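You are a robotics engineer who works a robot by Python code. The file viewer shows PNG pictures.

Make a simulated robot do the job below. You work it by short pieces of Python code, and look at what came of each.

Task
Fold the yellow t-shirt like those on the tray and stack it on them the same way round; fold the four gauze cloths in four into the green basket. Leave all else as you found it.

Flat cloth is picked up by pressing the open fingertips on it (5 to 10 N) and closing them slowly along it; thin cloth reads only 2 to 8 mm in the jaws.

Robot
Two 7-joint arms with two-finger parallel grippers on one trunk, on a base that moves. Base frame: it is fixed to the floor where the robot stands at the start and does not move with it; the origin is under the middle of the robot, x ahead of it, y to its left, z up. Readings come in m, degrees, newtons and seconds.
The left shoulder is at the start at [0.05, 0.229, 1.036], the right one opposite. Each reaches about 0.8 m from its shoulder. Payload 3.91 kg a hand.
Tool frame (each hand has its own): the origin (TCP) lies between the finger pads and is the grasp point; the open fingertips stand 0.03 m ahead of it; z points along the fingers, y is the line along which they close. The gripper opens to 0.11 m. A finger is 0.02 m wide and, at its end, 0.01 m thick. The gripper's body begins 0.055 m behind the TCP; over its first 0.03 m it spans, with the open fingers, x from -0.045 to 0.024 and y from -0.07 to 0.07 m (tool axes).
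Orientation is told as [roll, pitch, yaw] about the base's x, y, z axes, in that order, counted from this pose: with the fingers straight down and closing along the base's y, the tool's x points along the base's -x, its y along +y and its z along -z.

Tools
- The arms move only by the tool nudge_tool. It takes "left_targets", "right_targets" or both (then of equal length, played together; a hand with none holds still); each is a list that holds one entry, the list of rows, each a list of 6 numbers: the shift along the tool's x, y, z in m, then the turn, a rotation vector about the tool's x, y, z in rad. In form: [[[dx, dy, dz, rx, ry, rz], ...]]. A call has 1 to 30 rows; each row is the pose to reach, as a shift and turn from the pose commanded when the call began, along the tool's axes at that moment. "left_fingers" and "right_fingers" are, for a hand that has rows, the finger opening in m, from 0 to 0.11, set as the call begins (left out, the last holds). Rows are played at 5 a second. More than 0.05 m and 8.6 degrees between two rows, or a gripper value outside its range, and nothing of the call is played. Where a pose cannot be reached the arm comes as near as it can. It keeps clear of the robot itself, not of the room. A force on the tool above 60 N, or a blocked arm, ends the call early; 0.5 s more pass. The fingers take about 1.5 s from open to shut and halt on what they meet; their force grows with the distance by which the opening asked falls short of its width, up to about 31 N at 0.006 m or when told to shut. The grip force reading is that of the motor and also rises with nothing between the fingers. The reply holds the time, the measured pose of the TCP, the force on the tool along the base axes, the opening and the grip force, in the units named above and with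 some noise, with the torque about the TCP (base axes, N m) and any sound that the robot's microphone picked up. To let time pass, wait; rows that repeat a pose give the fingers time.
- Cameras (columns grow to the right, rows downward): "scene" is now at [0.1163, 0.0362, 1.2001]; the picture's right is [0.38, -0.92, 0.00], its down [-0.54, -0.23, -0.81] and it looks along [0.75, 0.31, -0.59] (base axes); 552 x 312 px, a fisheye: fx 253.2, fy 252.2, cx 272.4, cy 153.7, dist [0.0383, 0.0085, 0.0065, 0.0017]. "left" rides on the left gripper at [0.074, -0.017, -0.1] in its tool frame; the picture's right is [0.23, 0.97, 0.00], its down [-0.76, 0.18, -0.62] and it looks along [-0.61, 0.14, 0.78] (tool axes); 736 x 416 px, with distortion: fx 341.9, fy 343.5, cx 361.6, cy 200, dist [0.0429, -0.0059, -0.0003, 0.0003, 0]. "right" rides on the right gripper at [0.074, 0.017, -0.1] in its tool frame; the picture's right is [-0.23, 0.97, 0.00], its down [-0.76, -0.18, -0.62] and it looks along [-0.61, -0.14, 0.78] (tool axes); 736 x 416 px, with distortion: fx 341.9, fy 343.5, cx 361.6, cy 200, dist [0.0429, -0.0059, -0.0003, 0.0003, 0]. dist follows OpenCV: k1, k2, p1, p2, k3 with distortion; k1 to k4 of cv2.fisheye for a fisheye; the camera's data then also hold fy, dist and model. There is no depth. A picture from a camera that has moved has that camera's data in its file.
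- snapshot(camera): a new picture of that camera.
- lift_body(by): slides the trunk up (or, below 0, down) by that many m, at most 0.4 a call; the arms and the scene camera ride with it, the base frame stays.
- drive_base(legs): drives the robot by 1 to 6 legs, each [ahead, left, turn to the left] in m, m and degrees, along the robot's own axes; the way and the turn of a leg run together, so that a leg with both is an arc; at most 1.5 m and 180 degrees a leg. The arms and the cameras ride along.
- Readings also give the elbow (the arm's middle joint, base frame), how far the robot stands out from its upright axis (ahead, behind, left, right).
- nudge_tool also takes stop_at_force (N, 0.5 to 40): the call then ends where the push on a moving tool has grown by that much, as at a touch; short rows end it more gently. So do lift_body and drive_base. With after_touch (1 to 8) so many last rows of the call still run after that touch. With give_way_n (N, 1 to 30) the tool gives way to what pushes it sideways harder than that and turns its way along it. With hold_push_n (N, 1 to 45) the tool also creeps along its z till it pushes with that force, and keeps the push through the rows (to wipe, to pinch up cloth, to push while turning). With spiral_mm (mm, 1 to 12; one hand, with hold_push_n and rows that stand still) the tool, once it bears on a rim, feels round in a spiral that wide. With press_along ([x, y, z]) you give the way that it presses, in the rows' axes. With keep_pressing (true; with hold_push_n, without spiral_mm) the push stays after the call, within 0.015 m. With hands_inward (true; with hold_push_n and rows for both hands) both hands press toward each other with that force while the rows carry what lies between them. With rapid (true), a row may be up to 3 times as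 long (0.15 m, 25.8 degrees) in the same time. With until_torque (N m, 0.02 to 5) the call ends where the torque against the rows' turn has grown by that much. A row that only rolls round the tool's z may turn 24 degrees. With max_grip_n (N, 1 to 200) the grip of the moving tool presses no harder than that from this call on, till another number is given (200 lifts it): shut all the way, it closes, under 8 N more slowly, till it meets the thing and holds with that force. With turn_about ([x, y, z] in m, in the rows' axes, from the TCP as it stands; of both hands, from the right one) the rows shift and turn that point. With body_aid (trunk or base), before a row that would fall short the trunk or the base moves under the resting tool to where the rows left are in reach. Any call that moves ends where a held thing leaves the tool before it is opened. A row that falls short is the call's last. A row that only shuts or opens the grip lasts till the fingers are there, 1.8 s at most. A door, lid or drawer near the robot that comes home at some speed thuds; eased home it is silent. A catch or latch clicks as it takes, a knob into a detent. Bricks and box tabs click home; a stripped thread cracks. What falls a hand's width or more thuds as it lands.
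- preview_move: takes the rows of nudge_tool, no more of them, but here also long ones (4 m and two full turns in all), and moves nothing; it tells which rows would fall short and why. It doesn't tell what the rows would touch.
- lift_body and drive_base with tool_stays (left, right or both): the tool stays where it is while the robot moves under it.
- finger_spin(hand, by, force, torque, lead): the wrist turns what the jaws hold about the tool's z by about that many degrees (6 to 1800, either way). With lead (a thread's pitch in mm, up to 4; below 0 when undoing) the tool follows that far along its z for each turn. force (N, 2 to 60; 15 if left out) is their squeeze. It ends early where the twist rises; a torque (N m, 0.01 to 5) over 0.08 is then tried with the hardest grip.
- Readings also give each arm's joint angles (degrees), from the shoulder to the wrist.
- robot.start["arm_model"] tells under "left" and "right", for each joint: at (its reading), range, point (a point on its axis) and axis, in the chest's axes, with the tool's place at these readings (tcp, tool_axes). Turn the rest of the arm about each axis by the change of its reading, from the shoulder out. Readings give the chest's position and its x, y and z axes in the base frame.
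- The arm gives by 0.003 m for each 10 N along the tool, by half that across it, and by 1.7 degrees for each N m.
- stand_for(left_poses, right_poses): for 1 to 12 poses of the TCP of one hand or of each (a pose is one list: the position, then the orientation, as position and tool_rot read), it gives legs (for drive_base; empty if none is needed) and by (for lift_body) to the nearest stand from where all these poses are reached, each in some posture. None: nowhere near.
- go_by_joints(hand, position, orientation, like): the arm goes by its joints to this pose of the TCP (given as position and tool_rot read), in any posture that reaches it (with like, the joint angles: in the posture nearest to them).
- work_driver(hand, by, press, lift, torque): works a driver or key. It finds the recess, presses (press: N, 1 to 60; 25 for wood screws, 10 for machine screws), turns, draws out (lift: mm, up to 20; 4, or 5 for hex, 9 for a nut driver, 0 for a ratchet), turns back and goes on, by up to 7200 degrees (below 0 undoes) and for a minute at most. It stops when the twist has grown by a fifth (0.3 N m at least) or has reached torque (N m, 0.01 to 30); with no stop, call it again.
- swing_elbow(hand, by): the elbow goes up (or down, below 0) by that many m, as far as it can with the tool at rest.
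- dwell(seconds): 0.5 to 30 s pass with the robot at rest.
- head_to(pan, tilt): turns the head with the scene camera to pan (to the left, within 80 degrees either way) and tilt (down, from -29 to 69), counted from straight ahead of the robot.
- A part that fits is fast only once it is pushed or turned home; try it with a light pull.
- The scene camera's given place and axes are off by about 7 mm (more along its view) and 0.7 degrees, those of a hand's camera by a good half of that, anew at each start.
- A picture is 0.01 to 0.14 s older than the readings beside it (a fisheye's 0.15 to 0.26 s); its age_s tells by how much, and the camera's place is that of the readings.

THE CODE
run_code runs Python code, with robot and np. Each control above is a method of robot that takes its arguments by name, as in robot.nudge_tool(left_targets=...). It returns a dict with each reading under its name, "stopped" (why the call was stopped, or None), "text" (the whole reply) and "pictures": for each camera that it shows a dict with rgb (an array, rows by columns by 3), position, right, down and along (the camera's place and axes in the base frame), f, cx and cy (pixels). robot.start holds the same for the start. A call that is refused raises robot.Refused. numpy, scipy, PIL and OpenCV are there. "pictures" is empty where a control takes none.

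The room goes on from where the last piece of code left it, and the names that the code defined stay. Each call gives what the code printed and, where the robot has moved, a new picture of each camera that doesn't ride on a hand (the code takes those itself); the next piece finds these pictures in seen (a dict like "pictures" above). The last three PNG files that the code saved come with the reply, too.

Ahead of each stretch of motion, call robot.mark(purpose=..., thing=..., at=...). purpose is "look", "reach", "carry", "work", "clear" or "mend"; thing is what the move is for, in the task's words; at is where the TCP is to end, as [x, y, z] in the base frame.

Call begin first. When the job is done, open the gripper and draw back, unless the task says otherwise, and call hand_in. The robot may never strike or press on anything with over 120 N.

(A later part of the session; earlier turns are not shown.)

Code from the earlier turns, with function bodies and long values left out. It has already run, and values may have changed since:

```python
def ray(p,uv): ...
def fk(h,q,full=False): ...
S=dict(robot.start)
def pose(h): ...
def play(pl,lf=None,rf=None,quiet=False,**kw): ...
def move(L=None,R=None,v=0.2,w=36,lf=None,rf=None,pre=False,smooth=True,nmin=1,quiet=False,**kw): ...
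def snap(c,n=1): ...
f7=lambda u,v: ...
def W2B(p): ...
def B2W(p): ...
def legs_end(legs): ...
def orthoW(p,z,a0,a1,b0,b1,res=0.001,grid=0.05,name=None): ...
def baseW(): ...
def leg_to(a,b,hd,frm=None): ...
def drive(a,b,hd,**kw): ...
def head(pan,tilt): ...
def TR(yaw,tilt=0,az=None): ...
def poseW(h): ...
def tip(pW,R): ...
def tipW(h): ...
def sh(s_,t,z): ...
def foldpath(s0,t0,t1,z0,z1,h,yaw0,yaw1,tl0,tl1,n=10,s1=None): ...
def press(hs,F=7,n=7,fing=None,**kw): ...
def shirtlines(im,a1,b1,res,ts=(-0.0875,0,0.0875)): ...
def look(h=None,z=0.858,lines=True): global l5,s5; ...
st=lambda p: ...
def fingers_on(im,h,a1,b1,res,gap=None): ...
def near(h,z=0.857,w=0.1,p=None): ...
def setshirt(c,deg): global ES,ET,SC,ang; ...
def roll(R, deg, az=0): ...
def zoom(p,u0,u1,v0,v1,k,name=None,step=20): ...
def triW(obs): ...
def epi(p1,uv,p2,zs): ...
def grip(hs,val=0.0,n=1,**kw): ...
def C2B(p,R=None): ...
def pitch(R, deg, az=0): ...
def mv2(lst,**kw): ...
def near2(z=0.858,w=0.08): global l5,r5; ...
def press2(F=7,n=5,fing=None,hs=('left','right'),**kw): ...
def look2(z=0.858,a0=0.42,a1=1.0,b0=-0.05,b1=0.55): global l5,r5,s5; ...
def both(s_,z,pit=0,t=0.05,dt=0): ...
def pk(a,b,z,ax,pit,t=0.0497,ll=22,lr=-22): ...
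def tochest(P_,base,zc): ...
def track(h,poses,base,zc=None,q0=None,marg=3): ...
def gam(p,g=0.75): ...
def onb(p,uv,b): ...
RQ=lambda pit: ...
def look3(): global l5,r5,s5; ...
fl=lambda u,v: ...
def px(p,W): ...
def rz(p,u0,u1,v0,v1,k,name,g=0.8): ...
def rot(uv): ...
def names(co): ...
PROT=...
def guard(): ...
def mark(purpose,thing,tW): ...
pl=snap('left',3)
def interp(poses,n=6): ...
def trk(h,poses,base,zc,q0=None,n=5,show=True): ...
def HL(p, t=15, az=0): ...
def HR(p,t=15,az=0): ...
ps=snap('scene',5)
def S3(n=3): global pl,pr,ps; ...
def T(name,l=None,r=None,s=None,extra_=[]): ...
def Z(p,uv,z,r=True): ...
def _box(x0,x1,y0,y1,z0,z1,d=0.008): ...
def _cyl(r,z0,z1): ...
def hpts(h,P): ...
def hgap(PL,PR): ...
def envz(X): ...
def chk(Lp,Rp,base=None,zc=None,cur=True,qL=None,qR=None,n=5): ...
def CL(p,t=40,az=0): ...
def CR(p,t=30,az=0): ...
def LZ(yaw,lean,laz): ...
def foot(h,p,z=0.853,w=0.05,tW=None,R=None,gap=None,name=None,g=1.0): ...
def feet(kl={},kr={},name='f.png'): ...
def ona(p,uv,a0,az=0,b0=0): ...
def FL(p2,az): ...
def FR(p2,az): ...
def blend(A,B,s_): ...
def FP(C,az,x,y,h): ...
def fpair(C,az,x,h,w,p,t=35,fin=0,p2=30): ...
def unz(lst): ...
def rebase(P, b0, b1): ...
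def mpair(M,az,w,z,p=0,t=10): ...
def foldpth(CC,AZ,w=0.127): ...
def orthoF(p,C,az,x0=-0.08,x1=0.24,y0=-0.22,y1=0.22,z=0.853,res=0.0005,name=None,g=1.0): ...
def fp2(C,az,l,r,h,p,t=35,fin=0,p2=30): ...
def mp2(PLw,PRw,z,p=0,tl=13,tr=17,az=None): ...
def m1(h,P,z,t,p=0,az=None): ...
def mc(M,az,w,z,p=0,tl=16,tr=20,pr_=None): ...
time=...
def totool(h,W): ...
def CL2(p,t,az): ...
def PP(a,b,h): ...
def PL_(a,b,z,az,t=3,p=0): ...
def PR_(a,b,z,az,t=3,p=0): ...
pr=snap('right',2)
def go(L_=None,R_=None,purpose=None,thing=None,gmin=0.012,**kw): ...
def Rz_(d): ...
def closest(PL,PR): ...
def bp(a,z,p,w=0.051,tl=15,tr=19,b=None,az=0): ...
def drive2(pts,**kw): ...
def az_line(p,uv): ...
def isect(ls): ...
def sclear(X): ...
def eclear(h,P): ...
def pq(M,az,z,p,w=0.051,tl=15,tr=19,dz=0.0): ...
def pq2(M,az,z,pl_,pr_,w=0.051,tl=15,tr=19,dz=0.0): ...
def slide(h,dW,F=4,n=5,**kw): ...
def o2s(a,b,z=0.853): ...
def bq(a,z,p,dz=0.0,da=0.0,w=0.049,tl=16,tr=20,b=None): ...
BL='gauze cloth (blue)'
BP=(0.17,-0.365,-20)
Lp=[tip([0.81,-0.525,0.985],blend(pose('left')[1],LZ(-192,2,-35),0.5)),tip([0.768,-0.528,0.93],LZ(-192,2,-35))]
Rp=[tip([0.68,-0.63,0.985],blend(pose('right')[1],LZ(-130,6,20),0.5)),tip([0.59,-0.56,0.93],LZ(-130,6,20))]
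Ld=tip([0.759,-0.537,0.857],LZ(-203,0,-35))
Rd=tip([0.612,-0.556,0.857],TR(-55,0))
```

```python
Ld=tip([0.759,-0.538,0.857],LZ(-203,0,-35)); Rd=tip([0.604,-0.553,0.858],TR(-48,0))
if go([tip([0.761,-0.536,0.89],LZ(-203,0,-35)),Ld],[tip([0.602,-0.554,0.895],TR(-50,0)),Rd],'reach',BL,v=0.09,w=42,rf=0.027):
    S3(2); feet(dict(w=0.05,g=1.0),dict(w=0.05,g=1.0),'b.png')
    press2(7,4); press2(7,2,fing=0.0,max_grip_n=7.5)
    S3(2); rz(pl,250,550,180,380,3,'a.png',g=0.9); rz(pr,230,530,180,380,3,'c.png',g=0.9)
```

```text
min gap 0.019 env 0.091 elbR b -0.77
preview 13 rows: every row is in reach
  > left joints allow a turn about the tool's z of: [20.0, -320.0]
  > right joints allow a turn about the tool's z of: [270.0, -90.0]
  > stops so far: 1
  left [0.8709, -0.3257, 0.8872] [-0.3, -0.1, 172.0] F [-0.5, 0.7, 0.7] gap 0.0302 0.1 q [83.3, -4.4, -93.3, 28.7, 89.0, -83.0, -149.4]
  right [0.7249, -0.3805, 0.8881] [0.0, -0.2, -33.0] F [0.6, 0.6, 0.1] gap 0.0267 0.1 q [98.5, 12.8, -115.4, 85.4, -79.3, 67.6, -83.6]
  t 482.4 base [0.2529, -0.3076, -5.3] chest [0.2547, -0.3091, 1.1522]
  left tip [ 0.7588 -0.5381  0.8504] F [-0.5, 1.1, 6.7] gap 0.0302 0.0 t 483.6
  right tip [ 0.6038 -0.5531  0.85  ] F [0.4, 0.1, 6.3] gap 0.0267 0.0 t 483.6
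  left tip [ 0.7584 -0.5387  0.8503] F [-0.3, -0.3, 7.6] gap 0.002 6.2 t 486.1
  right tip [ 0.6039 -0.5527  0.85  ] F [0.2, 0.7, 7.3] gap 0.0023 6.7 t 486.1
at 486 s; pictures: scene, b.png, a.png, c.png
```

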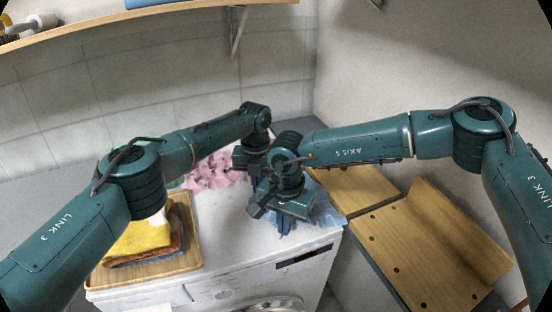

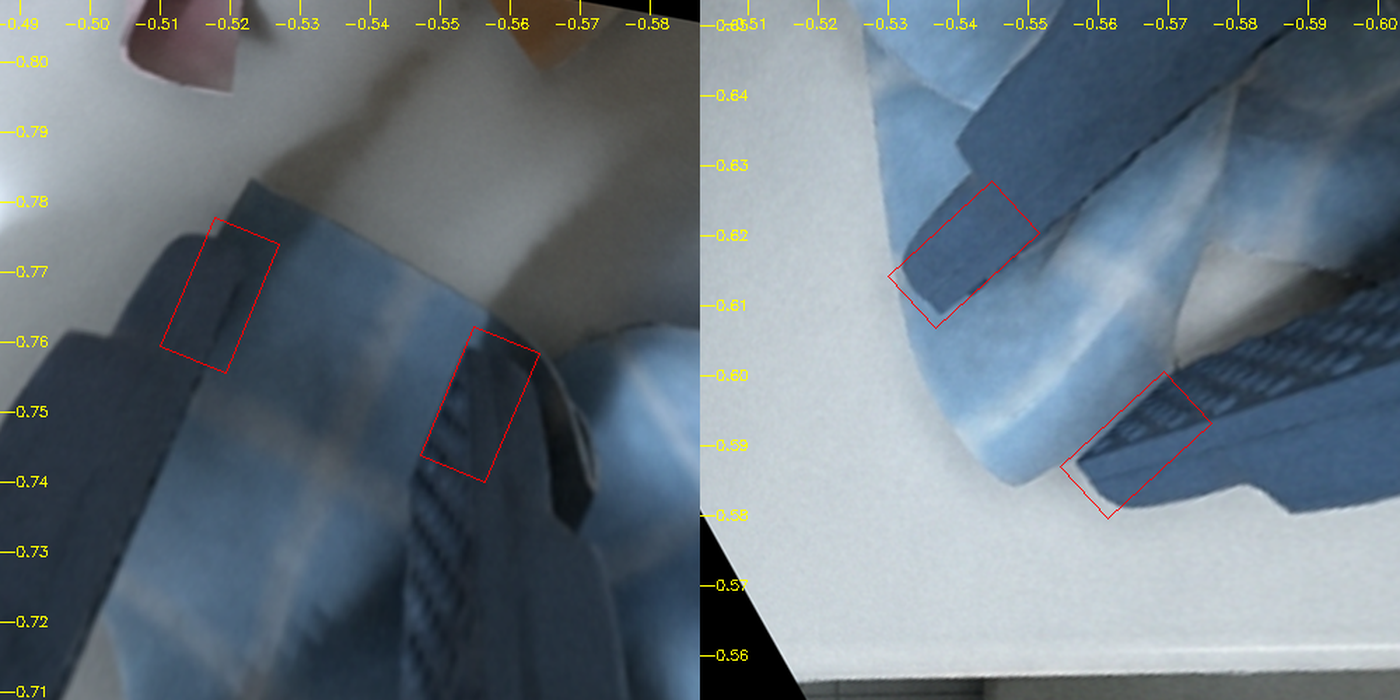

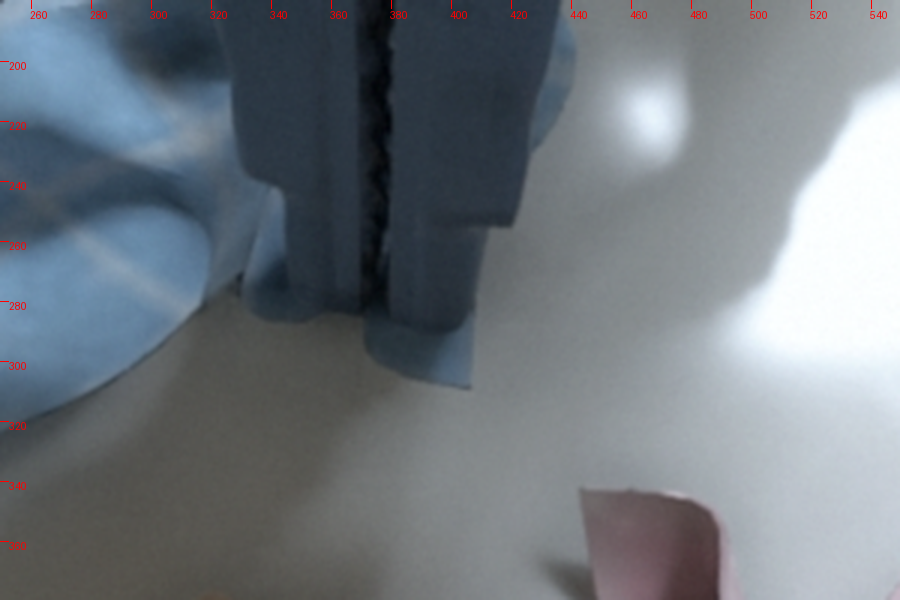

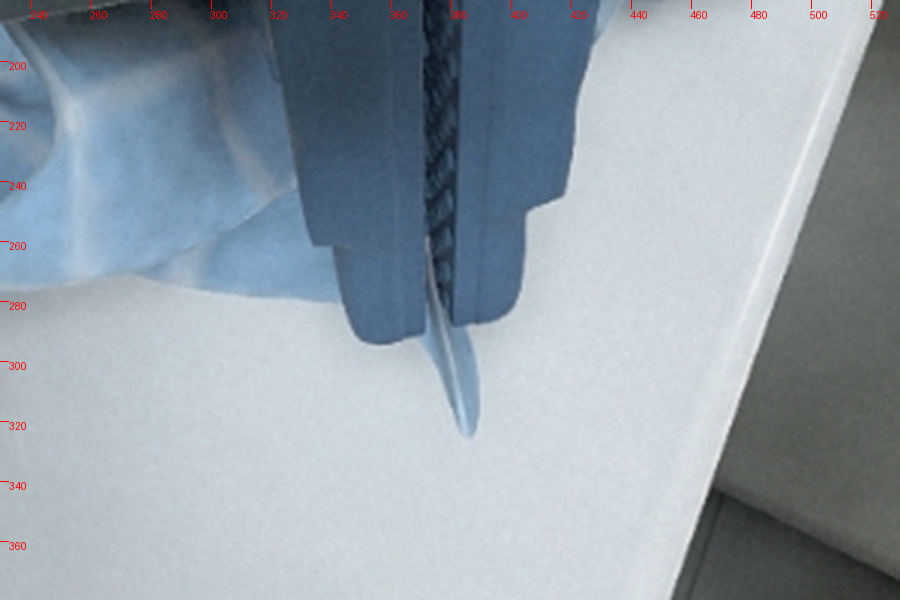

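```python
def cur(M,az,z,w,yl,yr,ln=0,p=0,dz=0):
    c,s_=np.cos(np.radians(az)),np.sin(np.radians(az)); l=np.array([-s_,c]); M=np.array(M,float)
    return tip([*(M+w*l),z-dz/2],pitch(LZ(yl,ln,az-90),p,az)),tip([*(M-w*l),z+dz/2],pitch(LZ(yr,ln,az+90),p,az))
up=[cur([0.679,-0.546],-84,0.89,0.08,-200,-48,2),cur([0.67,-0.555],-72,0.99,0.09,-180,-48,8),cur([0.68,-0.555],-50,1.12,0.10,-153,-52,12,8),cur([0.71,-0.555],-20,1.25,0.105,-120,-58,15,25)]
Lu,Ru=unz(up); chk(Lu,Ru)
if go(Lu,Ru,'carry',BL,v=0.17,w=40):
    time.sleep(0.6);S3(4)
    zoom(ps,150,400,0,220,4,'c.png',step=10); rz(pr,0,736,100,416,2,'b.png',g=1.0); rz(pl,0,736,100,416,2,'a.png',g=1.0)
```

```text
0 L 0.000 [82, -5, -93, 27, 88, -82, -151] R 0.000 [97, 13, -116, 85, -80, 67, -84] elbR b -0.75 z 1.18 elbL z 1.11 gap 0.021 env 0.084 0.084
1 L 0.000 [86, -6, -91, 24, 91, -87, -150] R 0.000 [102, 15, -114, 90, -79, 69, -82] elbR b -0.76 z 1.19 elbL z 1.11 gap 0.023 env 0.092 0.091
2 L 0.000 [95, -7, -86, 18, 96, -99, -134] R 0.000 [113, 26, -109, 99, -75, 72, -83] elbR b -0.80 z 1.22 elbL z 1.14 gap 0.037 env 0.054 0.140
3 L 0.000 [104, 12, -79, 43, 102, -101, -98] R 0.000 [123, 30, -103, 92, -69, 82, -89] elbR b -0.80 z 1.27 elbL z 1.19 gap 0.072 env 0.020 0.205
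4 L 0.000 [116, 26, -77, 68, 97, -93, -57] R 0.000 [127, 25, -97, 67, -68, 83, -101] elbR b -0.80 z 1.31 elbL z 1.24 gap 0.115 env 0.015 0.148
min gap 0.023 env 0.015 elbR b -0.80
preview 14 rows: every row is in reach
  > left joints allow a turn about the tool's z of: [100.0, -240.0]
  > right joints allow a turn about the tool's z of: [290.0, -70.0]
  > the right wrist leant on something, up to 79 N
  > hardest press of base, trunk or arm so far: 70 N
  > stops so far: 2
  > stopped in row 14 (right hand): the arm was blocked (hand on something outside); the commanded pose is now the measured one
STOPPED: stopped in row 14 (right hand): the arm was blocked (hand on something outside); the commanded pose is now the measured one
  left [0.8394, -0.25, 1.2443] [23.0, -8.4, -117.6] F [-0.2, 0.9, 0.1] gap 0.002 5.2 q [112.4, 23.4, -75.9, 63.5, 98.0, -95.0, -65.9]
  right [0.7854, -0.4587, 1.232] [21.8, -10.1, -40.1] F [0.7, 0.7, -0.4] gap 0.0023 6.7 q [125.6, 27.5, -97.5, 77.1, -69.0, 83.2, -96.1]
  t 489.3 base [0.2541, -0.3108, -5.2] chest [0.257, -0.3091, 1.1522]
at 491 s; hardest press of base, trunk or arm so far: 70 N; pictures: scene, c.png, b.png, a.png
```

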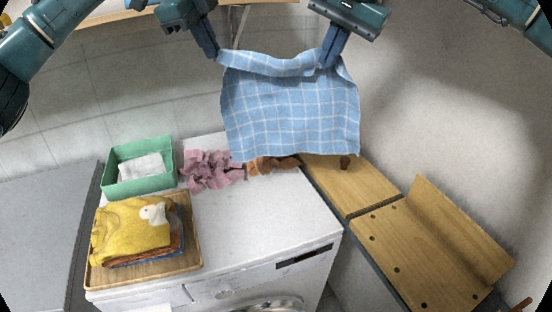

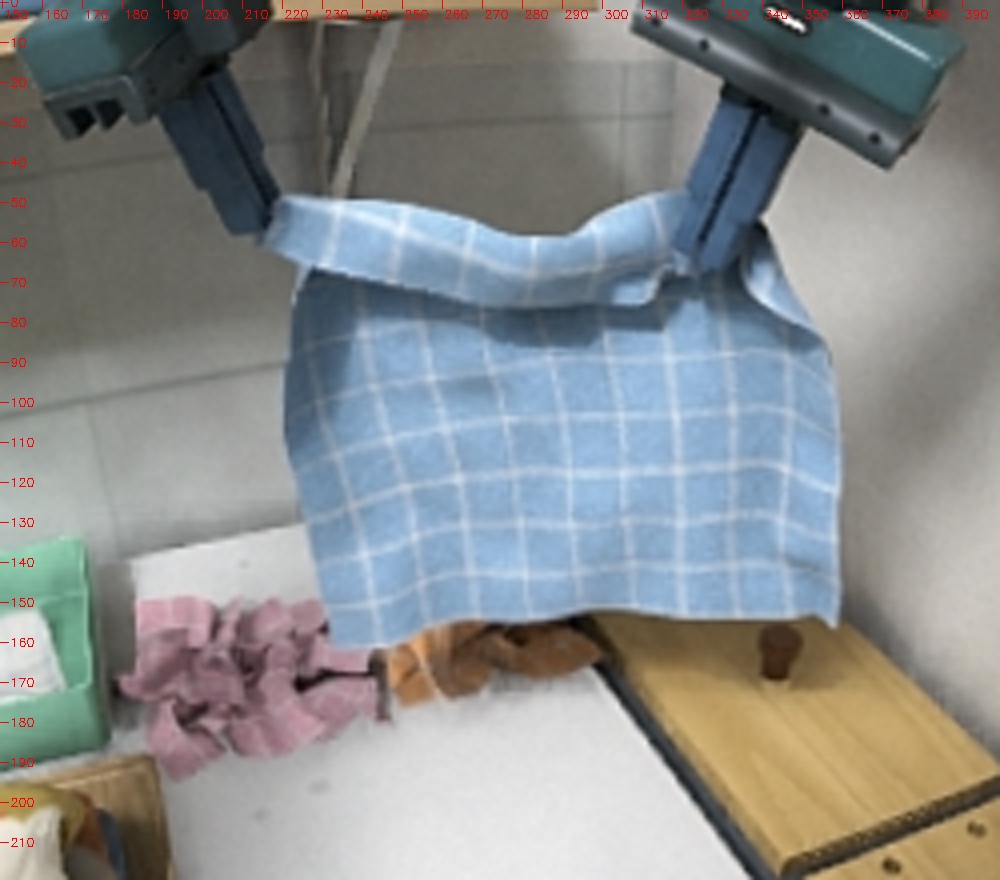

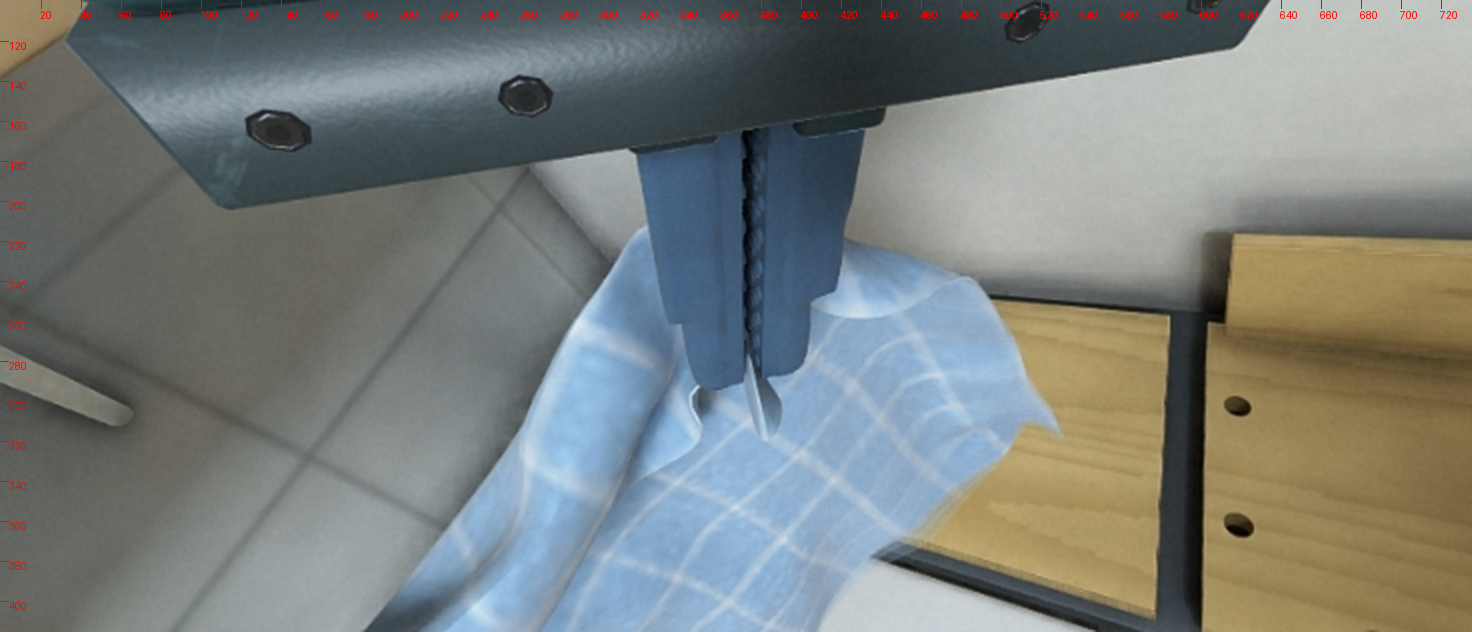

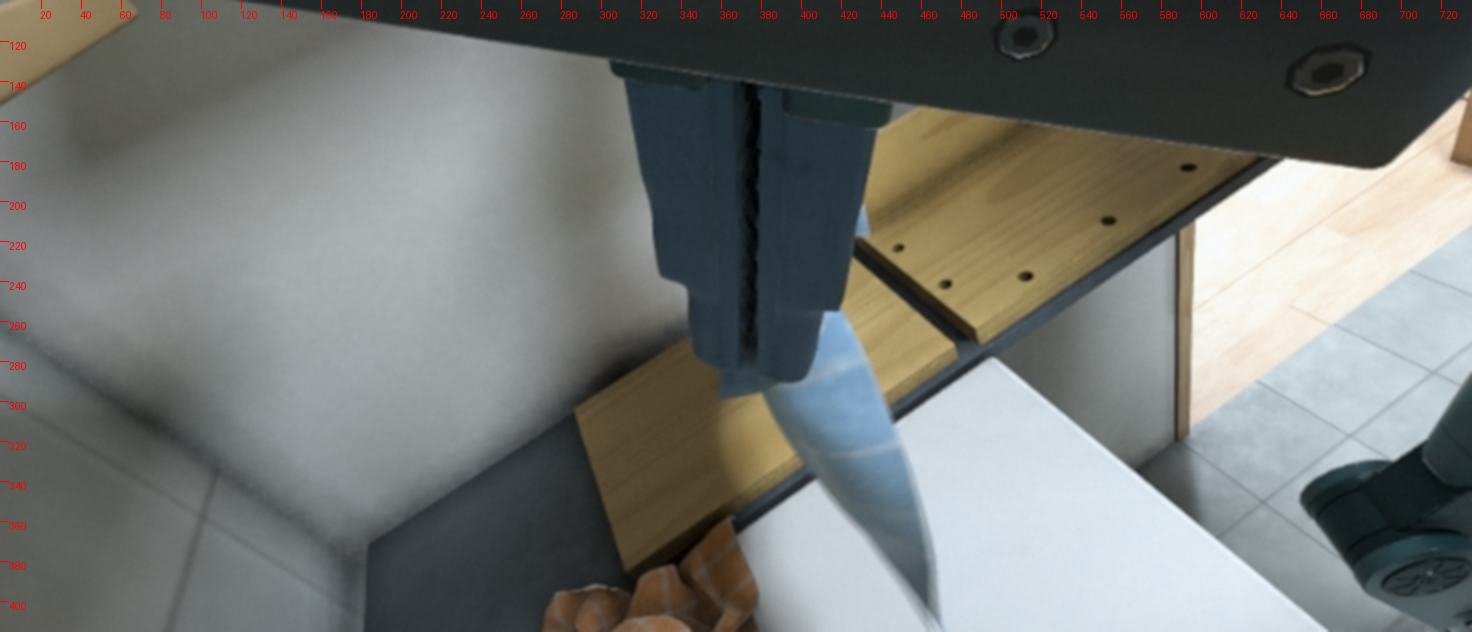

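```python
print(tipW('left'),tipW('right'),{k:S[k] for k in S if 'elbow' in k})
mark('look','shelf on the right wall',B2W(pose('right')[0]))
head(-35,-12)
time.sleep(0.4); ps=snap('scene',4)
zoom(ps,0,552,0,312,3,'c.png')
print(B2W(ps['position']))
```

```text
[ 0.7536 -0.467   1.217 ] [ 0.6541 -0.6417  1.2046] {'left_elbow': [0.603, -0.0051, 1.268], 'right_elbow': [0.505, -0.688, 1.3159]}
[ 0.2471 -0.4485  1.3974]
at 492 s; hardest press of base, trunk or arm so far: 70 N; pictures: scene, c.png
```

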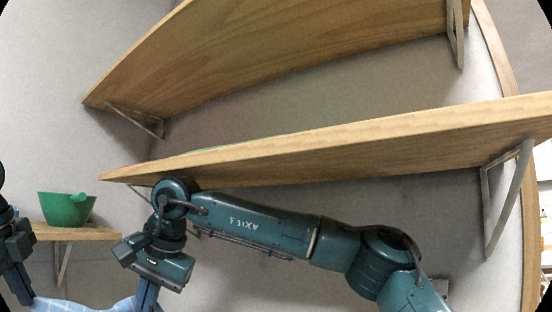

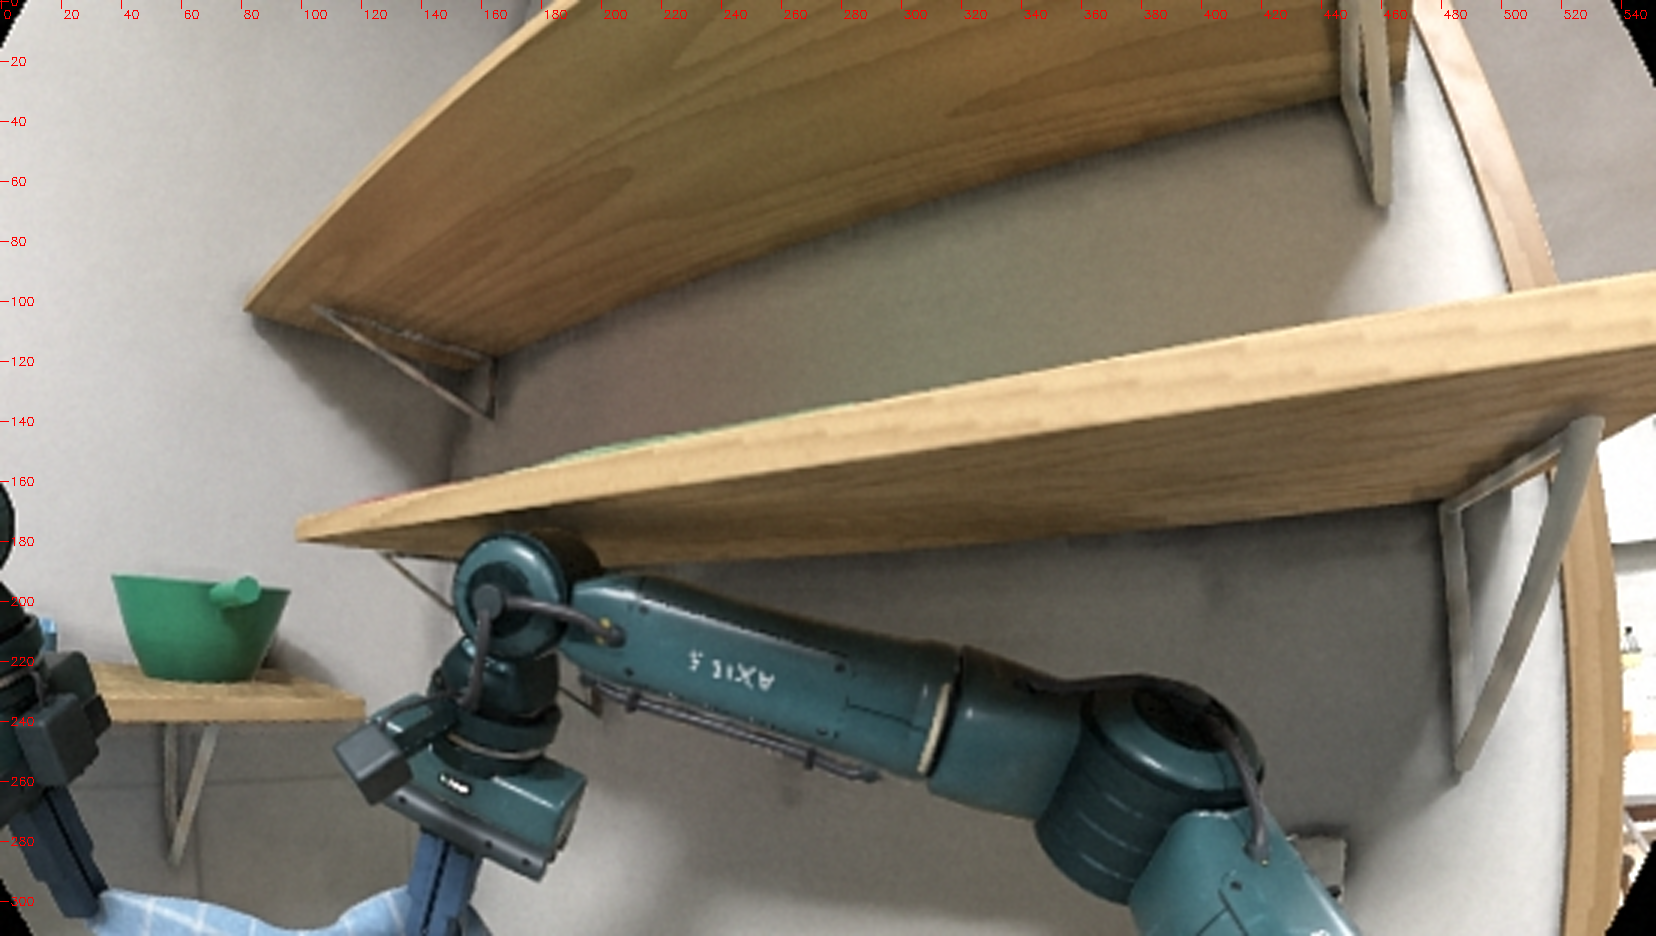

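```python
o=B2W(ps['position'])
def onb(uv,b0): d=B2W(np.ravel(ray(ps,uv))); return o+d*(b0-o[1])/d[1]
for uv in ((250,187),(350,180),(470,167)): print('wall junction',np.round(onb(uv,-0.90),3))
wr=B2W(pose('right')[0]-0.23*pose('right')[1][:,2]); print('wrist',wr)
for z in (1.475,1.49):
    print(z,[np.round(Z(ps,uv,z,r=False),3) for uv in ((99,180),(200,165),(300,150),(450,128),(540,117))])
print('brackets',onb((487,256),-0.90),onb((199,238),-0.90),'back shelf end',ona(ps,(121,237),0.857),'bracket',ona(ps,(58,288),1.11),ona(ps,(70,242),0.90))
print(np.round(fk('right',np.array(S['right_joint angles']),True)[2],3))
```

```text
wall junction [ 0.626 -0.9    1.443]
wall junction [ 0.389 -0.9    1.443]
wall junction [ 0.177 -0.9    1.445]
wrist [ 0.5478 -0.6622  1.4417]
1.475 [array([ 1.324, -0.769,  1.475]), array([ 0.632, -0.755,  1.475]), array([ 0.411, -0.75 ,  1.475]), array([ 0.216, -0.748,  1.475]), array([ 0.107, -0.757,  1.475])]
1.49 [array([ 1.532, -0.831,  1.49 ]), array([ 0.707, -0.814,  1.49 ]), array([ 0.443, -0.808,  1.49 ]), array([ 0.21 , -0.806,  1.49 ]), array([ 0.08 , -0.816,  1.49 ])]
brackets [ 0.1564 -0.9     1.3019] [ 0.8097 -0.9     1.3055] back shelf end [ 0.857  -0.6925  1.3105] bracket [ 1.11   -0.5783  1.1179] [ 0.9    -0.5778  1.2927]
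[[ 0.05  -0.165  0.   ]
 [ 0.05  -0.229  0.   ]
 [ 0.117 -0.272  0.048]
 [ 0.283 -0.355  0.163]
 [ 0.352 -0.295  0.199]
 [ 0.474 -0.141  0.254]
 [ 0.493 -0.129  0.204]]
at 492 s; hardest press of base, trunk or arm so far: 70 N; pictures: none, as the robot has not moved
```

```python
def rclear(X):
    db=X[:,1]+0.625; dz=1.44-X[:,2]
    return np.where((db>0)&(dz>0),np.hypot(db,dz),np.maximum(db,dz)).min()
def brclear(X):   # bracket under the back shelf at b=-0.578
    zb=1.295-(X[:,0]-0.90)*(0.18/0.21); d=np.maximum(np.abs(X[:,1]+0.578)-0.012,np.maximum((zb-X[:,2])*0.75,0.89-X[:,0])); return d.min()
def eclear(h,P):
    X=hpts(h,P); Wr=B2W(P[0]-0.19*P[1][:,2])[None]
    return min((X[:,2]-envz(X)).min(),sclear(X),rclear(X),brclear(X),sclear(Wr)-0.05,rclear(Wr)-0.05,brclear(Wr)-0.05)
PROT['eclear']=eclear
print('now',eclear('right',pose('right')))
up=[cur([0.703,-0.54],-26,1.205,0.105,-126,-58,15,32),cur([0.715,-0.49],-20,1.225,0.107,-120,-58,15,44),cur([0.72,-0.46],-18,1.245,0.108,-118,-56,15,46)]
Lu,Ru=unz(up); chk(Lu,Ru)
for P_ in Ru: print(np.round(B2W(P_[0]-0.19*P_[1][:,2]),3),round(eclear('right',P_),3))
```

```text
now -0.025837847038886474
0 L 0.000 [112, 23, -76, 64, 98, -95, -65] R 0.000 [126, 29, -98, 78, -69, 83, -96] elbR b -0.79 z 1.31 elbL z 1.27 gap 0.124 env 0.054 -0.026
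1 L 0.000 [109, 35, -75, 84, 92, -84, -58] R 0.000 [128, 32, -99, 91, -79, 73, -86] elbR b -0.81 z 1.31 elbL z 1.24 gap 0.127 env 0.058 -0.023
2 L 0.000 [110, 48, -74, 100, 84, -79, -51] R 0.000 [129, 29, -99, 95, -89, 65, -77] elbR b -0.80 z 1.32 elbL z 1.23 gap 0.136 env 0.077 -0.009
3 L 0.000 [112, 52, -73, 101, 84, -81, -52] R 0.000 [130, 25, -98, 92, -88, 65, -78] elbR b -0.79 z 1.33 elbL z 1.23 gap 0.141 env 0.095 0.005
[ 0.531 -0.636  1.385] -0.009
[ 0.52  -0.594  1.378] 0.004
[ 0.524 -0.57   1.393] 0.011
at 492 s; hardest press of base, trunk or arm so far: 70 N; pictures: none, as the robot has not moved
```

```python
up=[cur([0.703,-0.54],-26,1.203,0.105,-126,-58,15,33),cur([0.715,-0.49],-20,1.222,0.107,-120,-58,15,46),cur([0.725,-0.45],-18,1.24,0.108,-118,-56,15,48)]
Lu,Ru=unz(up)
r_=move(L=Lu,R=Ru,pre=True,v=0.1,w=30)
if 'every row is in reach' in r_['text']:
    mark('mend',BL,B2W(Ru[-1][0])); move(L=Lu,R=Ru,v=0.1,w=30)
    head(0,35); time.sleep(0.4); S3(3)
    zoom(ps,100,400,0,220,4,'c.png',step=10)
    print(eclear('right',pose('right')),{k:np.round(B2W(S[k]),3) for k in S if 'elbow' in k})
```

```text
preview 9 rows: every row is in reach
  > left joints allow a turn about the tool's z of: [110.0, -220.0]
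  > right joints allow a turn about the tool's z of: [250.0, -90.0]
  > hardest press of base, trunk or arm so far: 70 N
  > stops so far: 2
  left [0.8004, -0.1337, 1.2594] [49.4, -2.3, -110.9] F [-0.5, -0.3, 0.6] gap 0.002 5.1 q [111.3, 54.4, -72.9, 102.3, 83.5, -78.8, -53.9]
  right [0.788, -0.3647, 1.2592] [42.5, -28.5, -46.1] F [0.6, 1.2, -0.3] gap 0.0023 7.0 q [130.1, 22.6, -98.8, 91.7, -91.3, 63.4, -74.8]
  t 495.4 base [0.2573, -0.3054, -5.1] chest [0.2549, -0.3093, 1.1505]
0.026546933848762912 {'left_elbow': array([ 0.545, -0.   ,  1.226]), 'right_elbow': array([ 0.314, -0.769,  1.337])}
at 497 s; hardest press of base, trunk or arm so far: 70 N; pictures: scene, c.png
```

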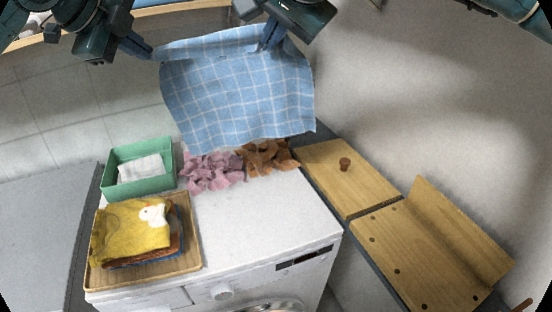

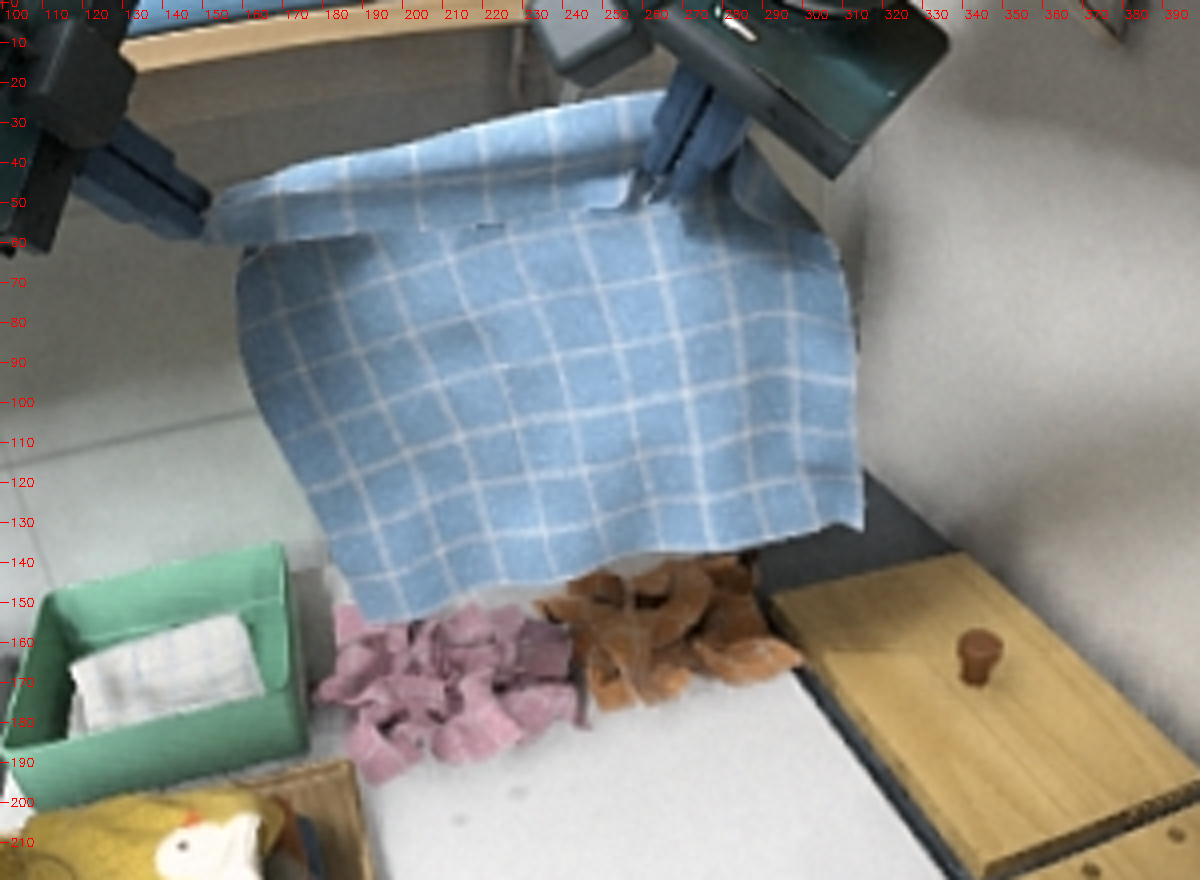

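```python
BG=(0.12,0.12,0)
mark('carry',BL,[0.66,0.23,1.26])
drive2([BG])
time.sleep(0.6); S3(3)
zoom(ps,100,400,0,280,4,'c.png',step=10)
print(tipW('left'),tipW('right'))
```

```text
> hardest press of base, trunk or arm so far: 70 N
  > stops so far: 2
  left [0.5414, 0.483, 1.2593] [49.9, -2.2, -91.5] F [-0.4, -0.4, 0.6] gap 0.002 5.3 q [111.1, 54.7, -72.8, 102.8, 83.1, -78.4, -53.8]
  right [0.6072, 0.2605, 1.2592] [42.5, -28.5, -26.7] F [0.1, 1.4, 0.1] gap 0.0023 6.8 q [130.1, 22.7, -98.8, 91.7, -91.3, 63.4, -74.8]
  t 501.6 base [0.0856, 0.134, 14.4] chest [0.0854, 0.136, 1.1504]
  legs [[-0.134, 0.467, 19.9]] took 4.7 baseW [ 0.117  0.108 -0.4  ]
[0.6686 0.3215 1.24  ] [0.6749 0.1049 1.2398]
at 502 s; hardest press of base, trunk or arm so far: 70 N; pictures: scene, c.png
```

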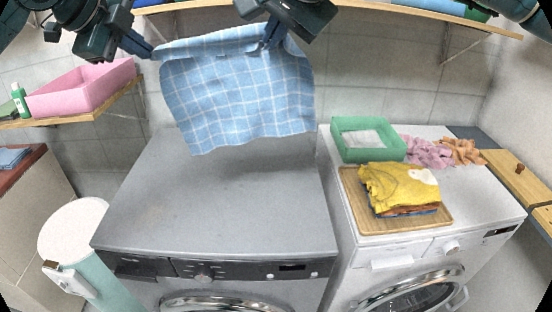

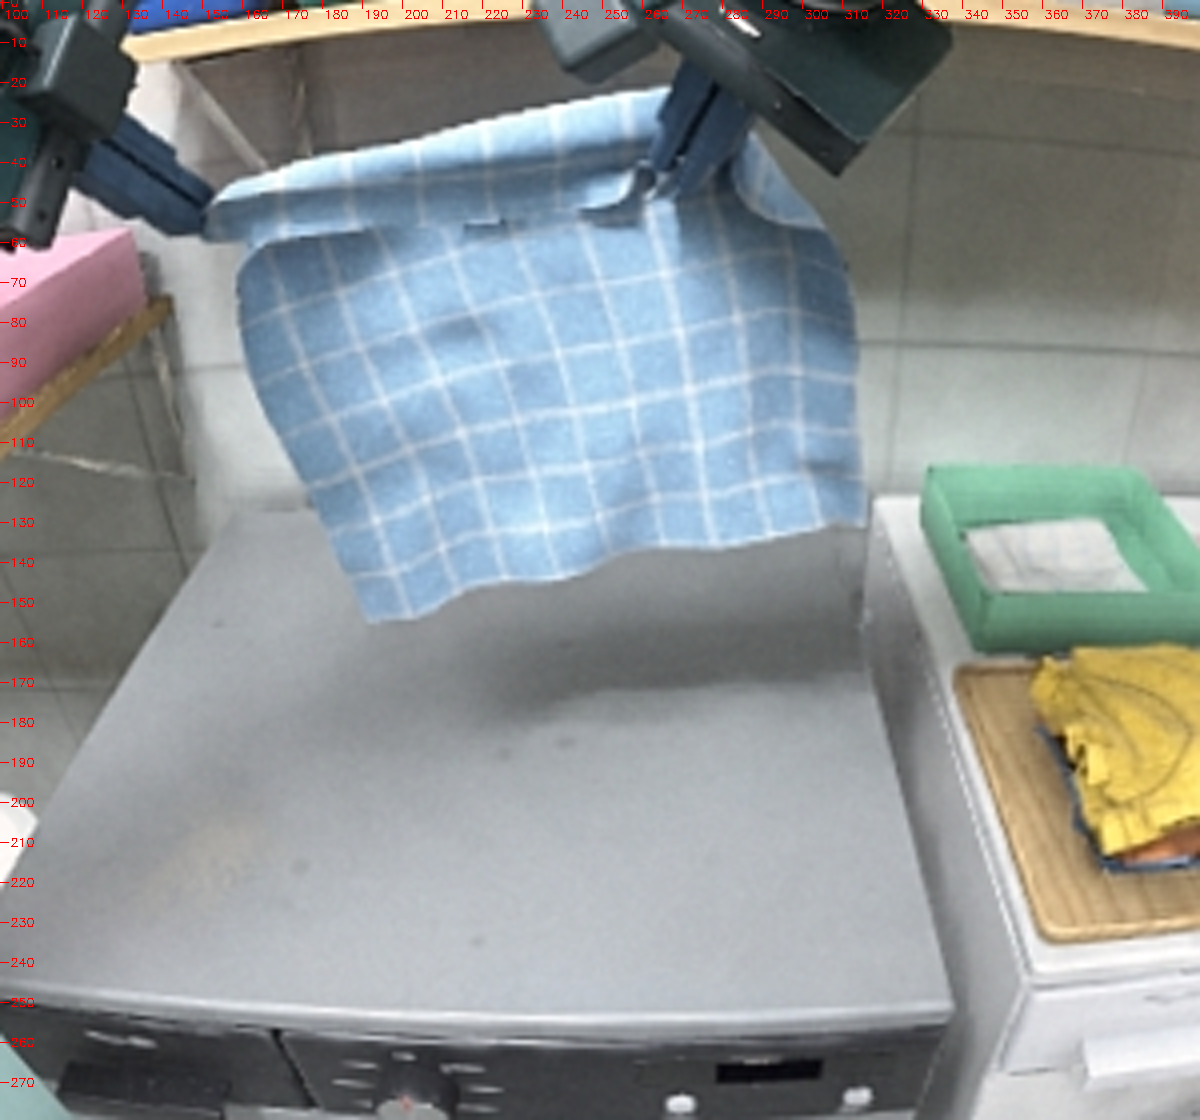

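```python
for a0 in (0.68,0.70,0.72): print(a0,np.round(ona(ps,(191,155),a0),3),np.round(ona(ps,(250,138),a0),3),np.round(ona(ps,(316,131),a0),3))
rz(pr,0,736,100,416,2,'b.png',g=1.0); rz(pl,0,736,100,416,2,'a.png',g=1.0)
az=-6
path=[cur([0.58,0.25],-3,1.19,0.107,-103,-45,13,28),cur([0.495,0.262],az,1.125,0.107,-106,-42,12,8),cur([0.495,0.262],az,1.06,0.107,-106,-42,12,5)]
chk(*unz(path))
```

```text
0.68 [0.68  0.281 1.008] [0.68  0.149 1.049] [0.68  0.016 1.065]
0.7 [0.7   0.289 0.994] [0.7   0.151 1.037] [0.7   0.012 1.054]
0.72 [0.72  0.297 0.98 ] [0.72  0.153 1.025] [0.72  0.007 1.042]
0 L 0.000 [111, 55, -73, 103, 83, -78, -54] R 0.000 [130, 23, -99, 92, -91, 63, -75] elbR b -0.22 z 1.34 elbL z 1.23 gap 0.142 env 0.198 0.194
1 L 0.000 [111, 62, -72, 106, 101, -93, -57] R 0.000 [132, 16, -96, 95, -75, 76, -58] elbR b -0.22 z 1.34 elbL z 1.22 gap 0.134 env 0.206 0.205
2 L 0.000 [108, 67, -75, 112, 113, -102, -54] R 0.000 [127, 15, -93, 102, -62, 77, -52] elbR b -0.19 z 1.33 elbL z 1.20 gap 0.130 env 0.250 0.261
3 L 0.000 [101, 70, -79, 116, 109, -96, -56] R 0.000 [121, 15, -98, 107, -67, 71, -50] elbR b -0.19 z 1.30 elbL z 1.18 gap 0.130 env 0.290 0.294
at 502 s; hardest press of base, trunk or arm so far: 70 N; pictures: b.png, a.png
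```

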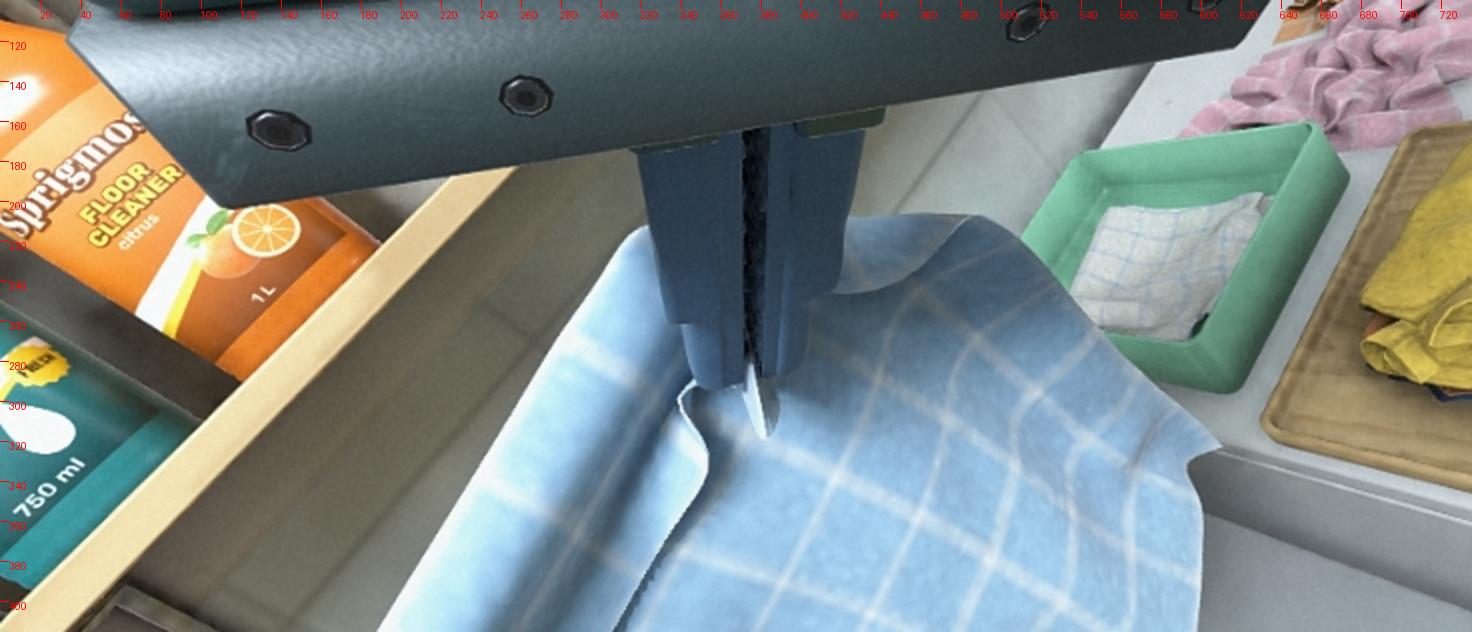

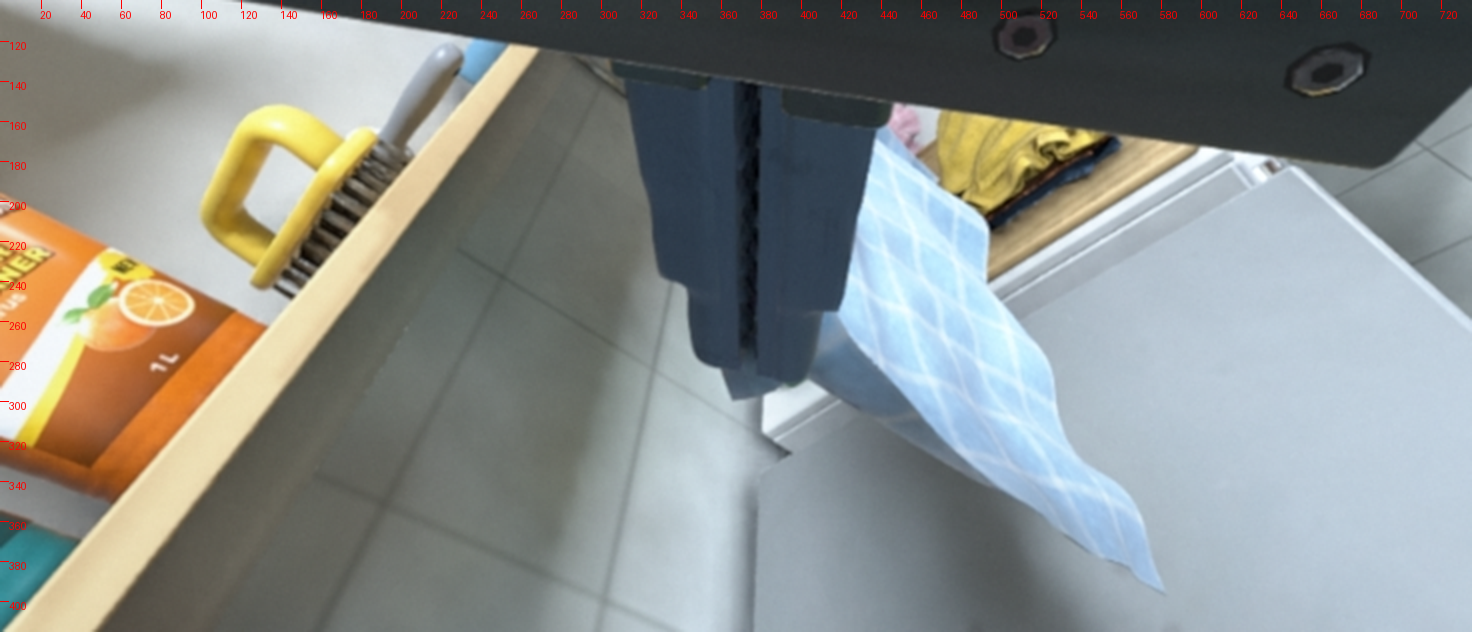

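```python
T('LL',l=(582,396),s=(191,155)); T('LR',r=(610,324),s=(316,131)); T('LR l',l=(494,212),r=(610,324))
T('crest R',r=(322,213),s=(266,22)); T('right edge',r=(488,207),s=(306,58))
```

```text
LL [0.6857 0.283  1.004 ] [0.0001, 0.0001]
LR [0.7058 0.012  1.0496] [0.0017, 0.0017]
LR l [ 0.7226 -0.0019  0.995 ] [0.0165, 0.0165]
crest R [0.6198 0.1125 1.2823] [0.0017, 0.0017]
right edge [0.6674 0.0474 1.2157] [0.0005, 0.0005]
at 502 s; hardest press of base, trunk or arm so far: 70 N; pictures: none, as the robot has not moved
```

```python
az=-6
path=[cur([0.58,0.245],-3,1.19,0.107,-103,-45,13,26,dz=-0.012),cur([0.495,0.258],az,1.13,0.107,-106,-42,10,2,dz=-0.02)]
if go(*unz(path),'work',BL,v=0.14,w=36):
    time.sleep(0.6); S3(3)
    zoom(ps,20,400,0,312,3,'c.png',step=10); rz(pr,0,736,100,416,2,'b.png',g=1.0); rz(pl,0,736,100,416,2,'a.png',g=1.0)
```

```text
min gap 0.124 env 0.194 elbR b -0.22
preview 9 rows: every row is in reach
  > left joints allow a turn about the tool's z of: [120.0, -230.0]
  > right joints allow a turn about the tool's z of: [270.0, -120.0]
  > hardest press of base, trunk or arm so far: 70 N
  > stops so far: 2
  left [0.3944, 0.4876, 1.1704] [3.7, -9.7, -91.7] F [-0.7, 0.6, 0.5] gap 0.002 5.5 q [108.7, 61.3, -73.5, 106.4, 115.9, -109.4, -51.7]
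  right [0.4295, 0.2665, 1.1497] [9.5, 4.1, -26.7] F [0.1, 0.5, -0.1] gap 0.0023 6.9 q [124.1, 14.3, -93.2, 98.3, -58.5, 80.6, -55.3]
  t 505.0 base [0.0856, 0.1342, 14.4] chest [0.0856, 0.1363, 1.1512]
at 506 s; hardest press of base, trunk or arm so far: 70 N; pictures: scene, c.png, b.png, a.png
```

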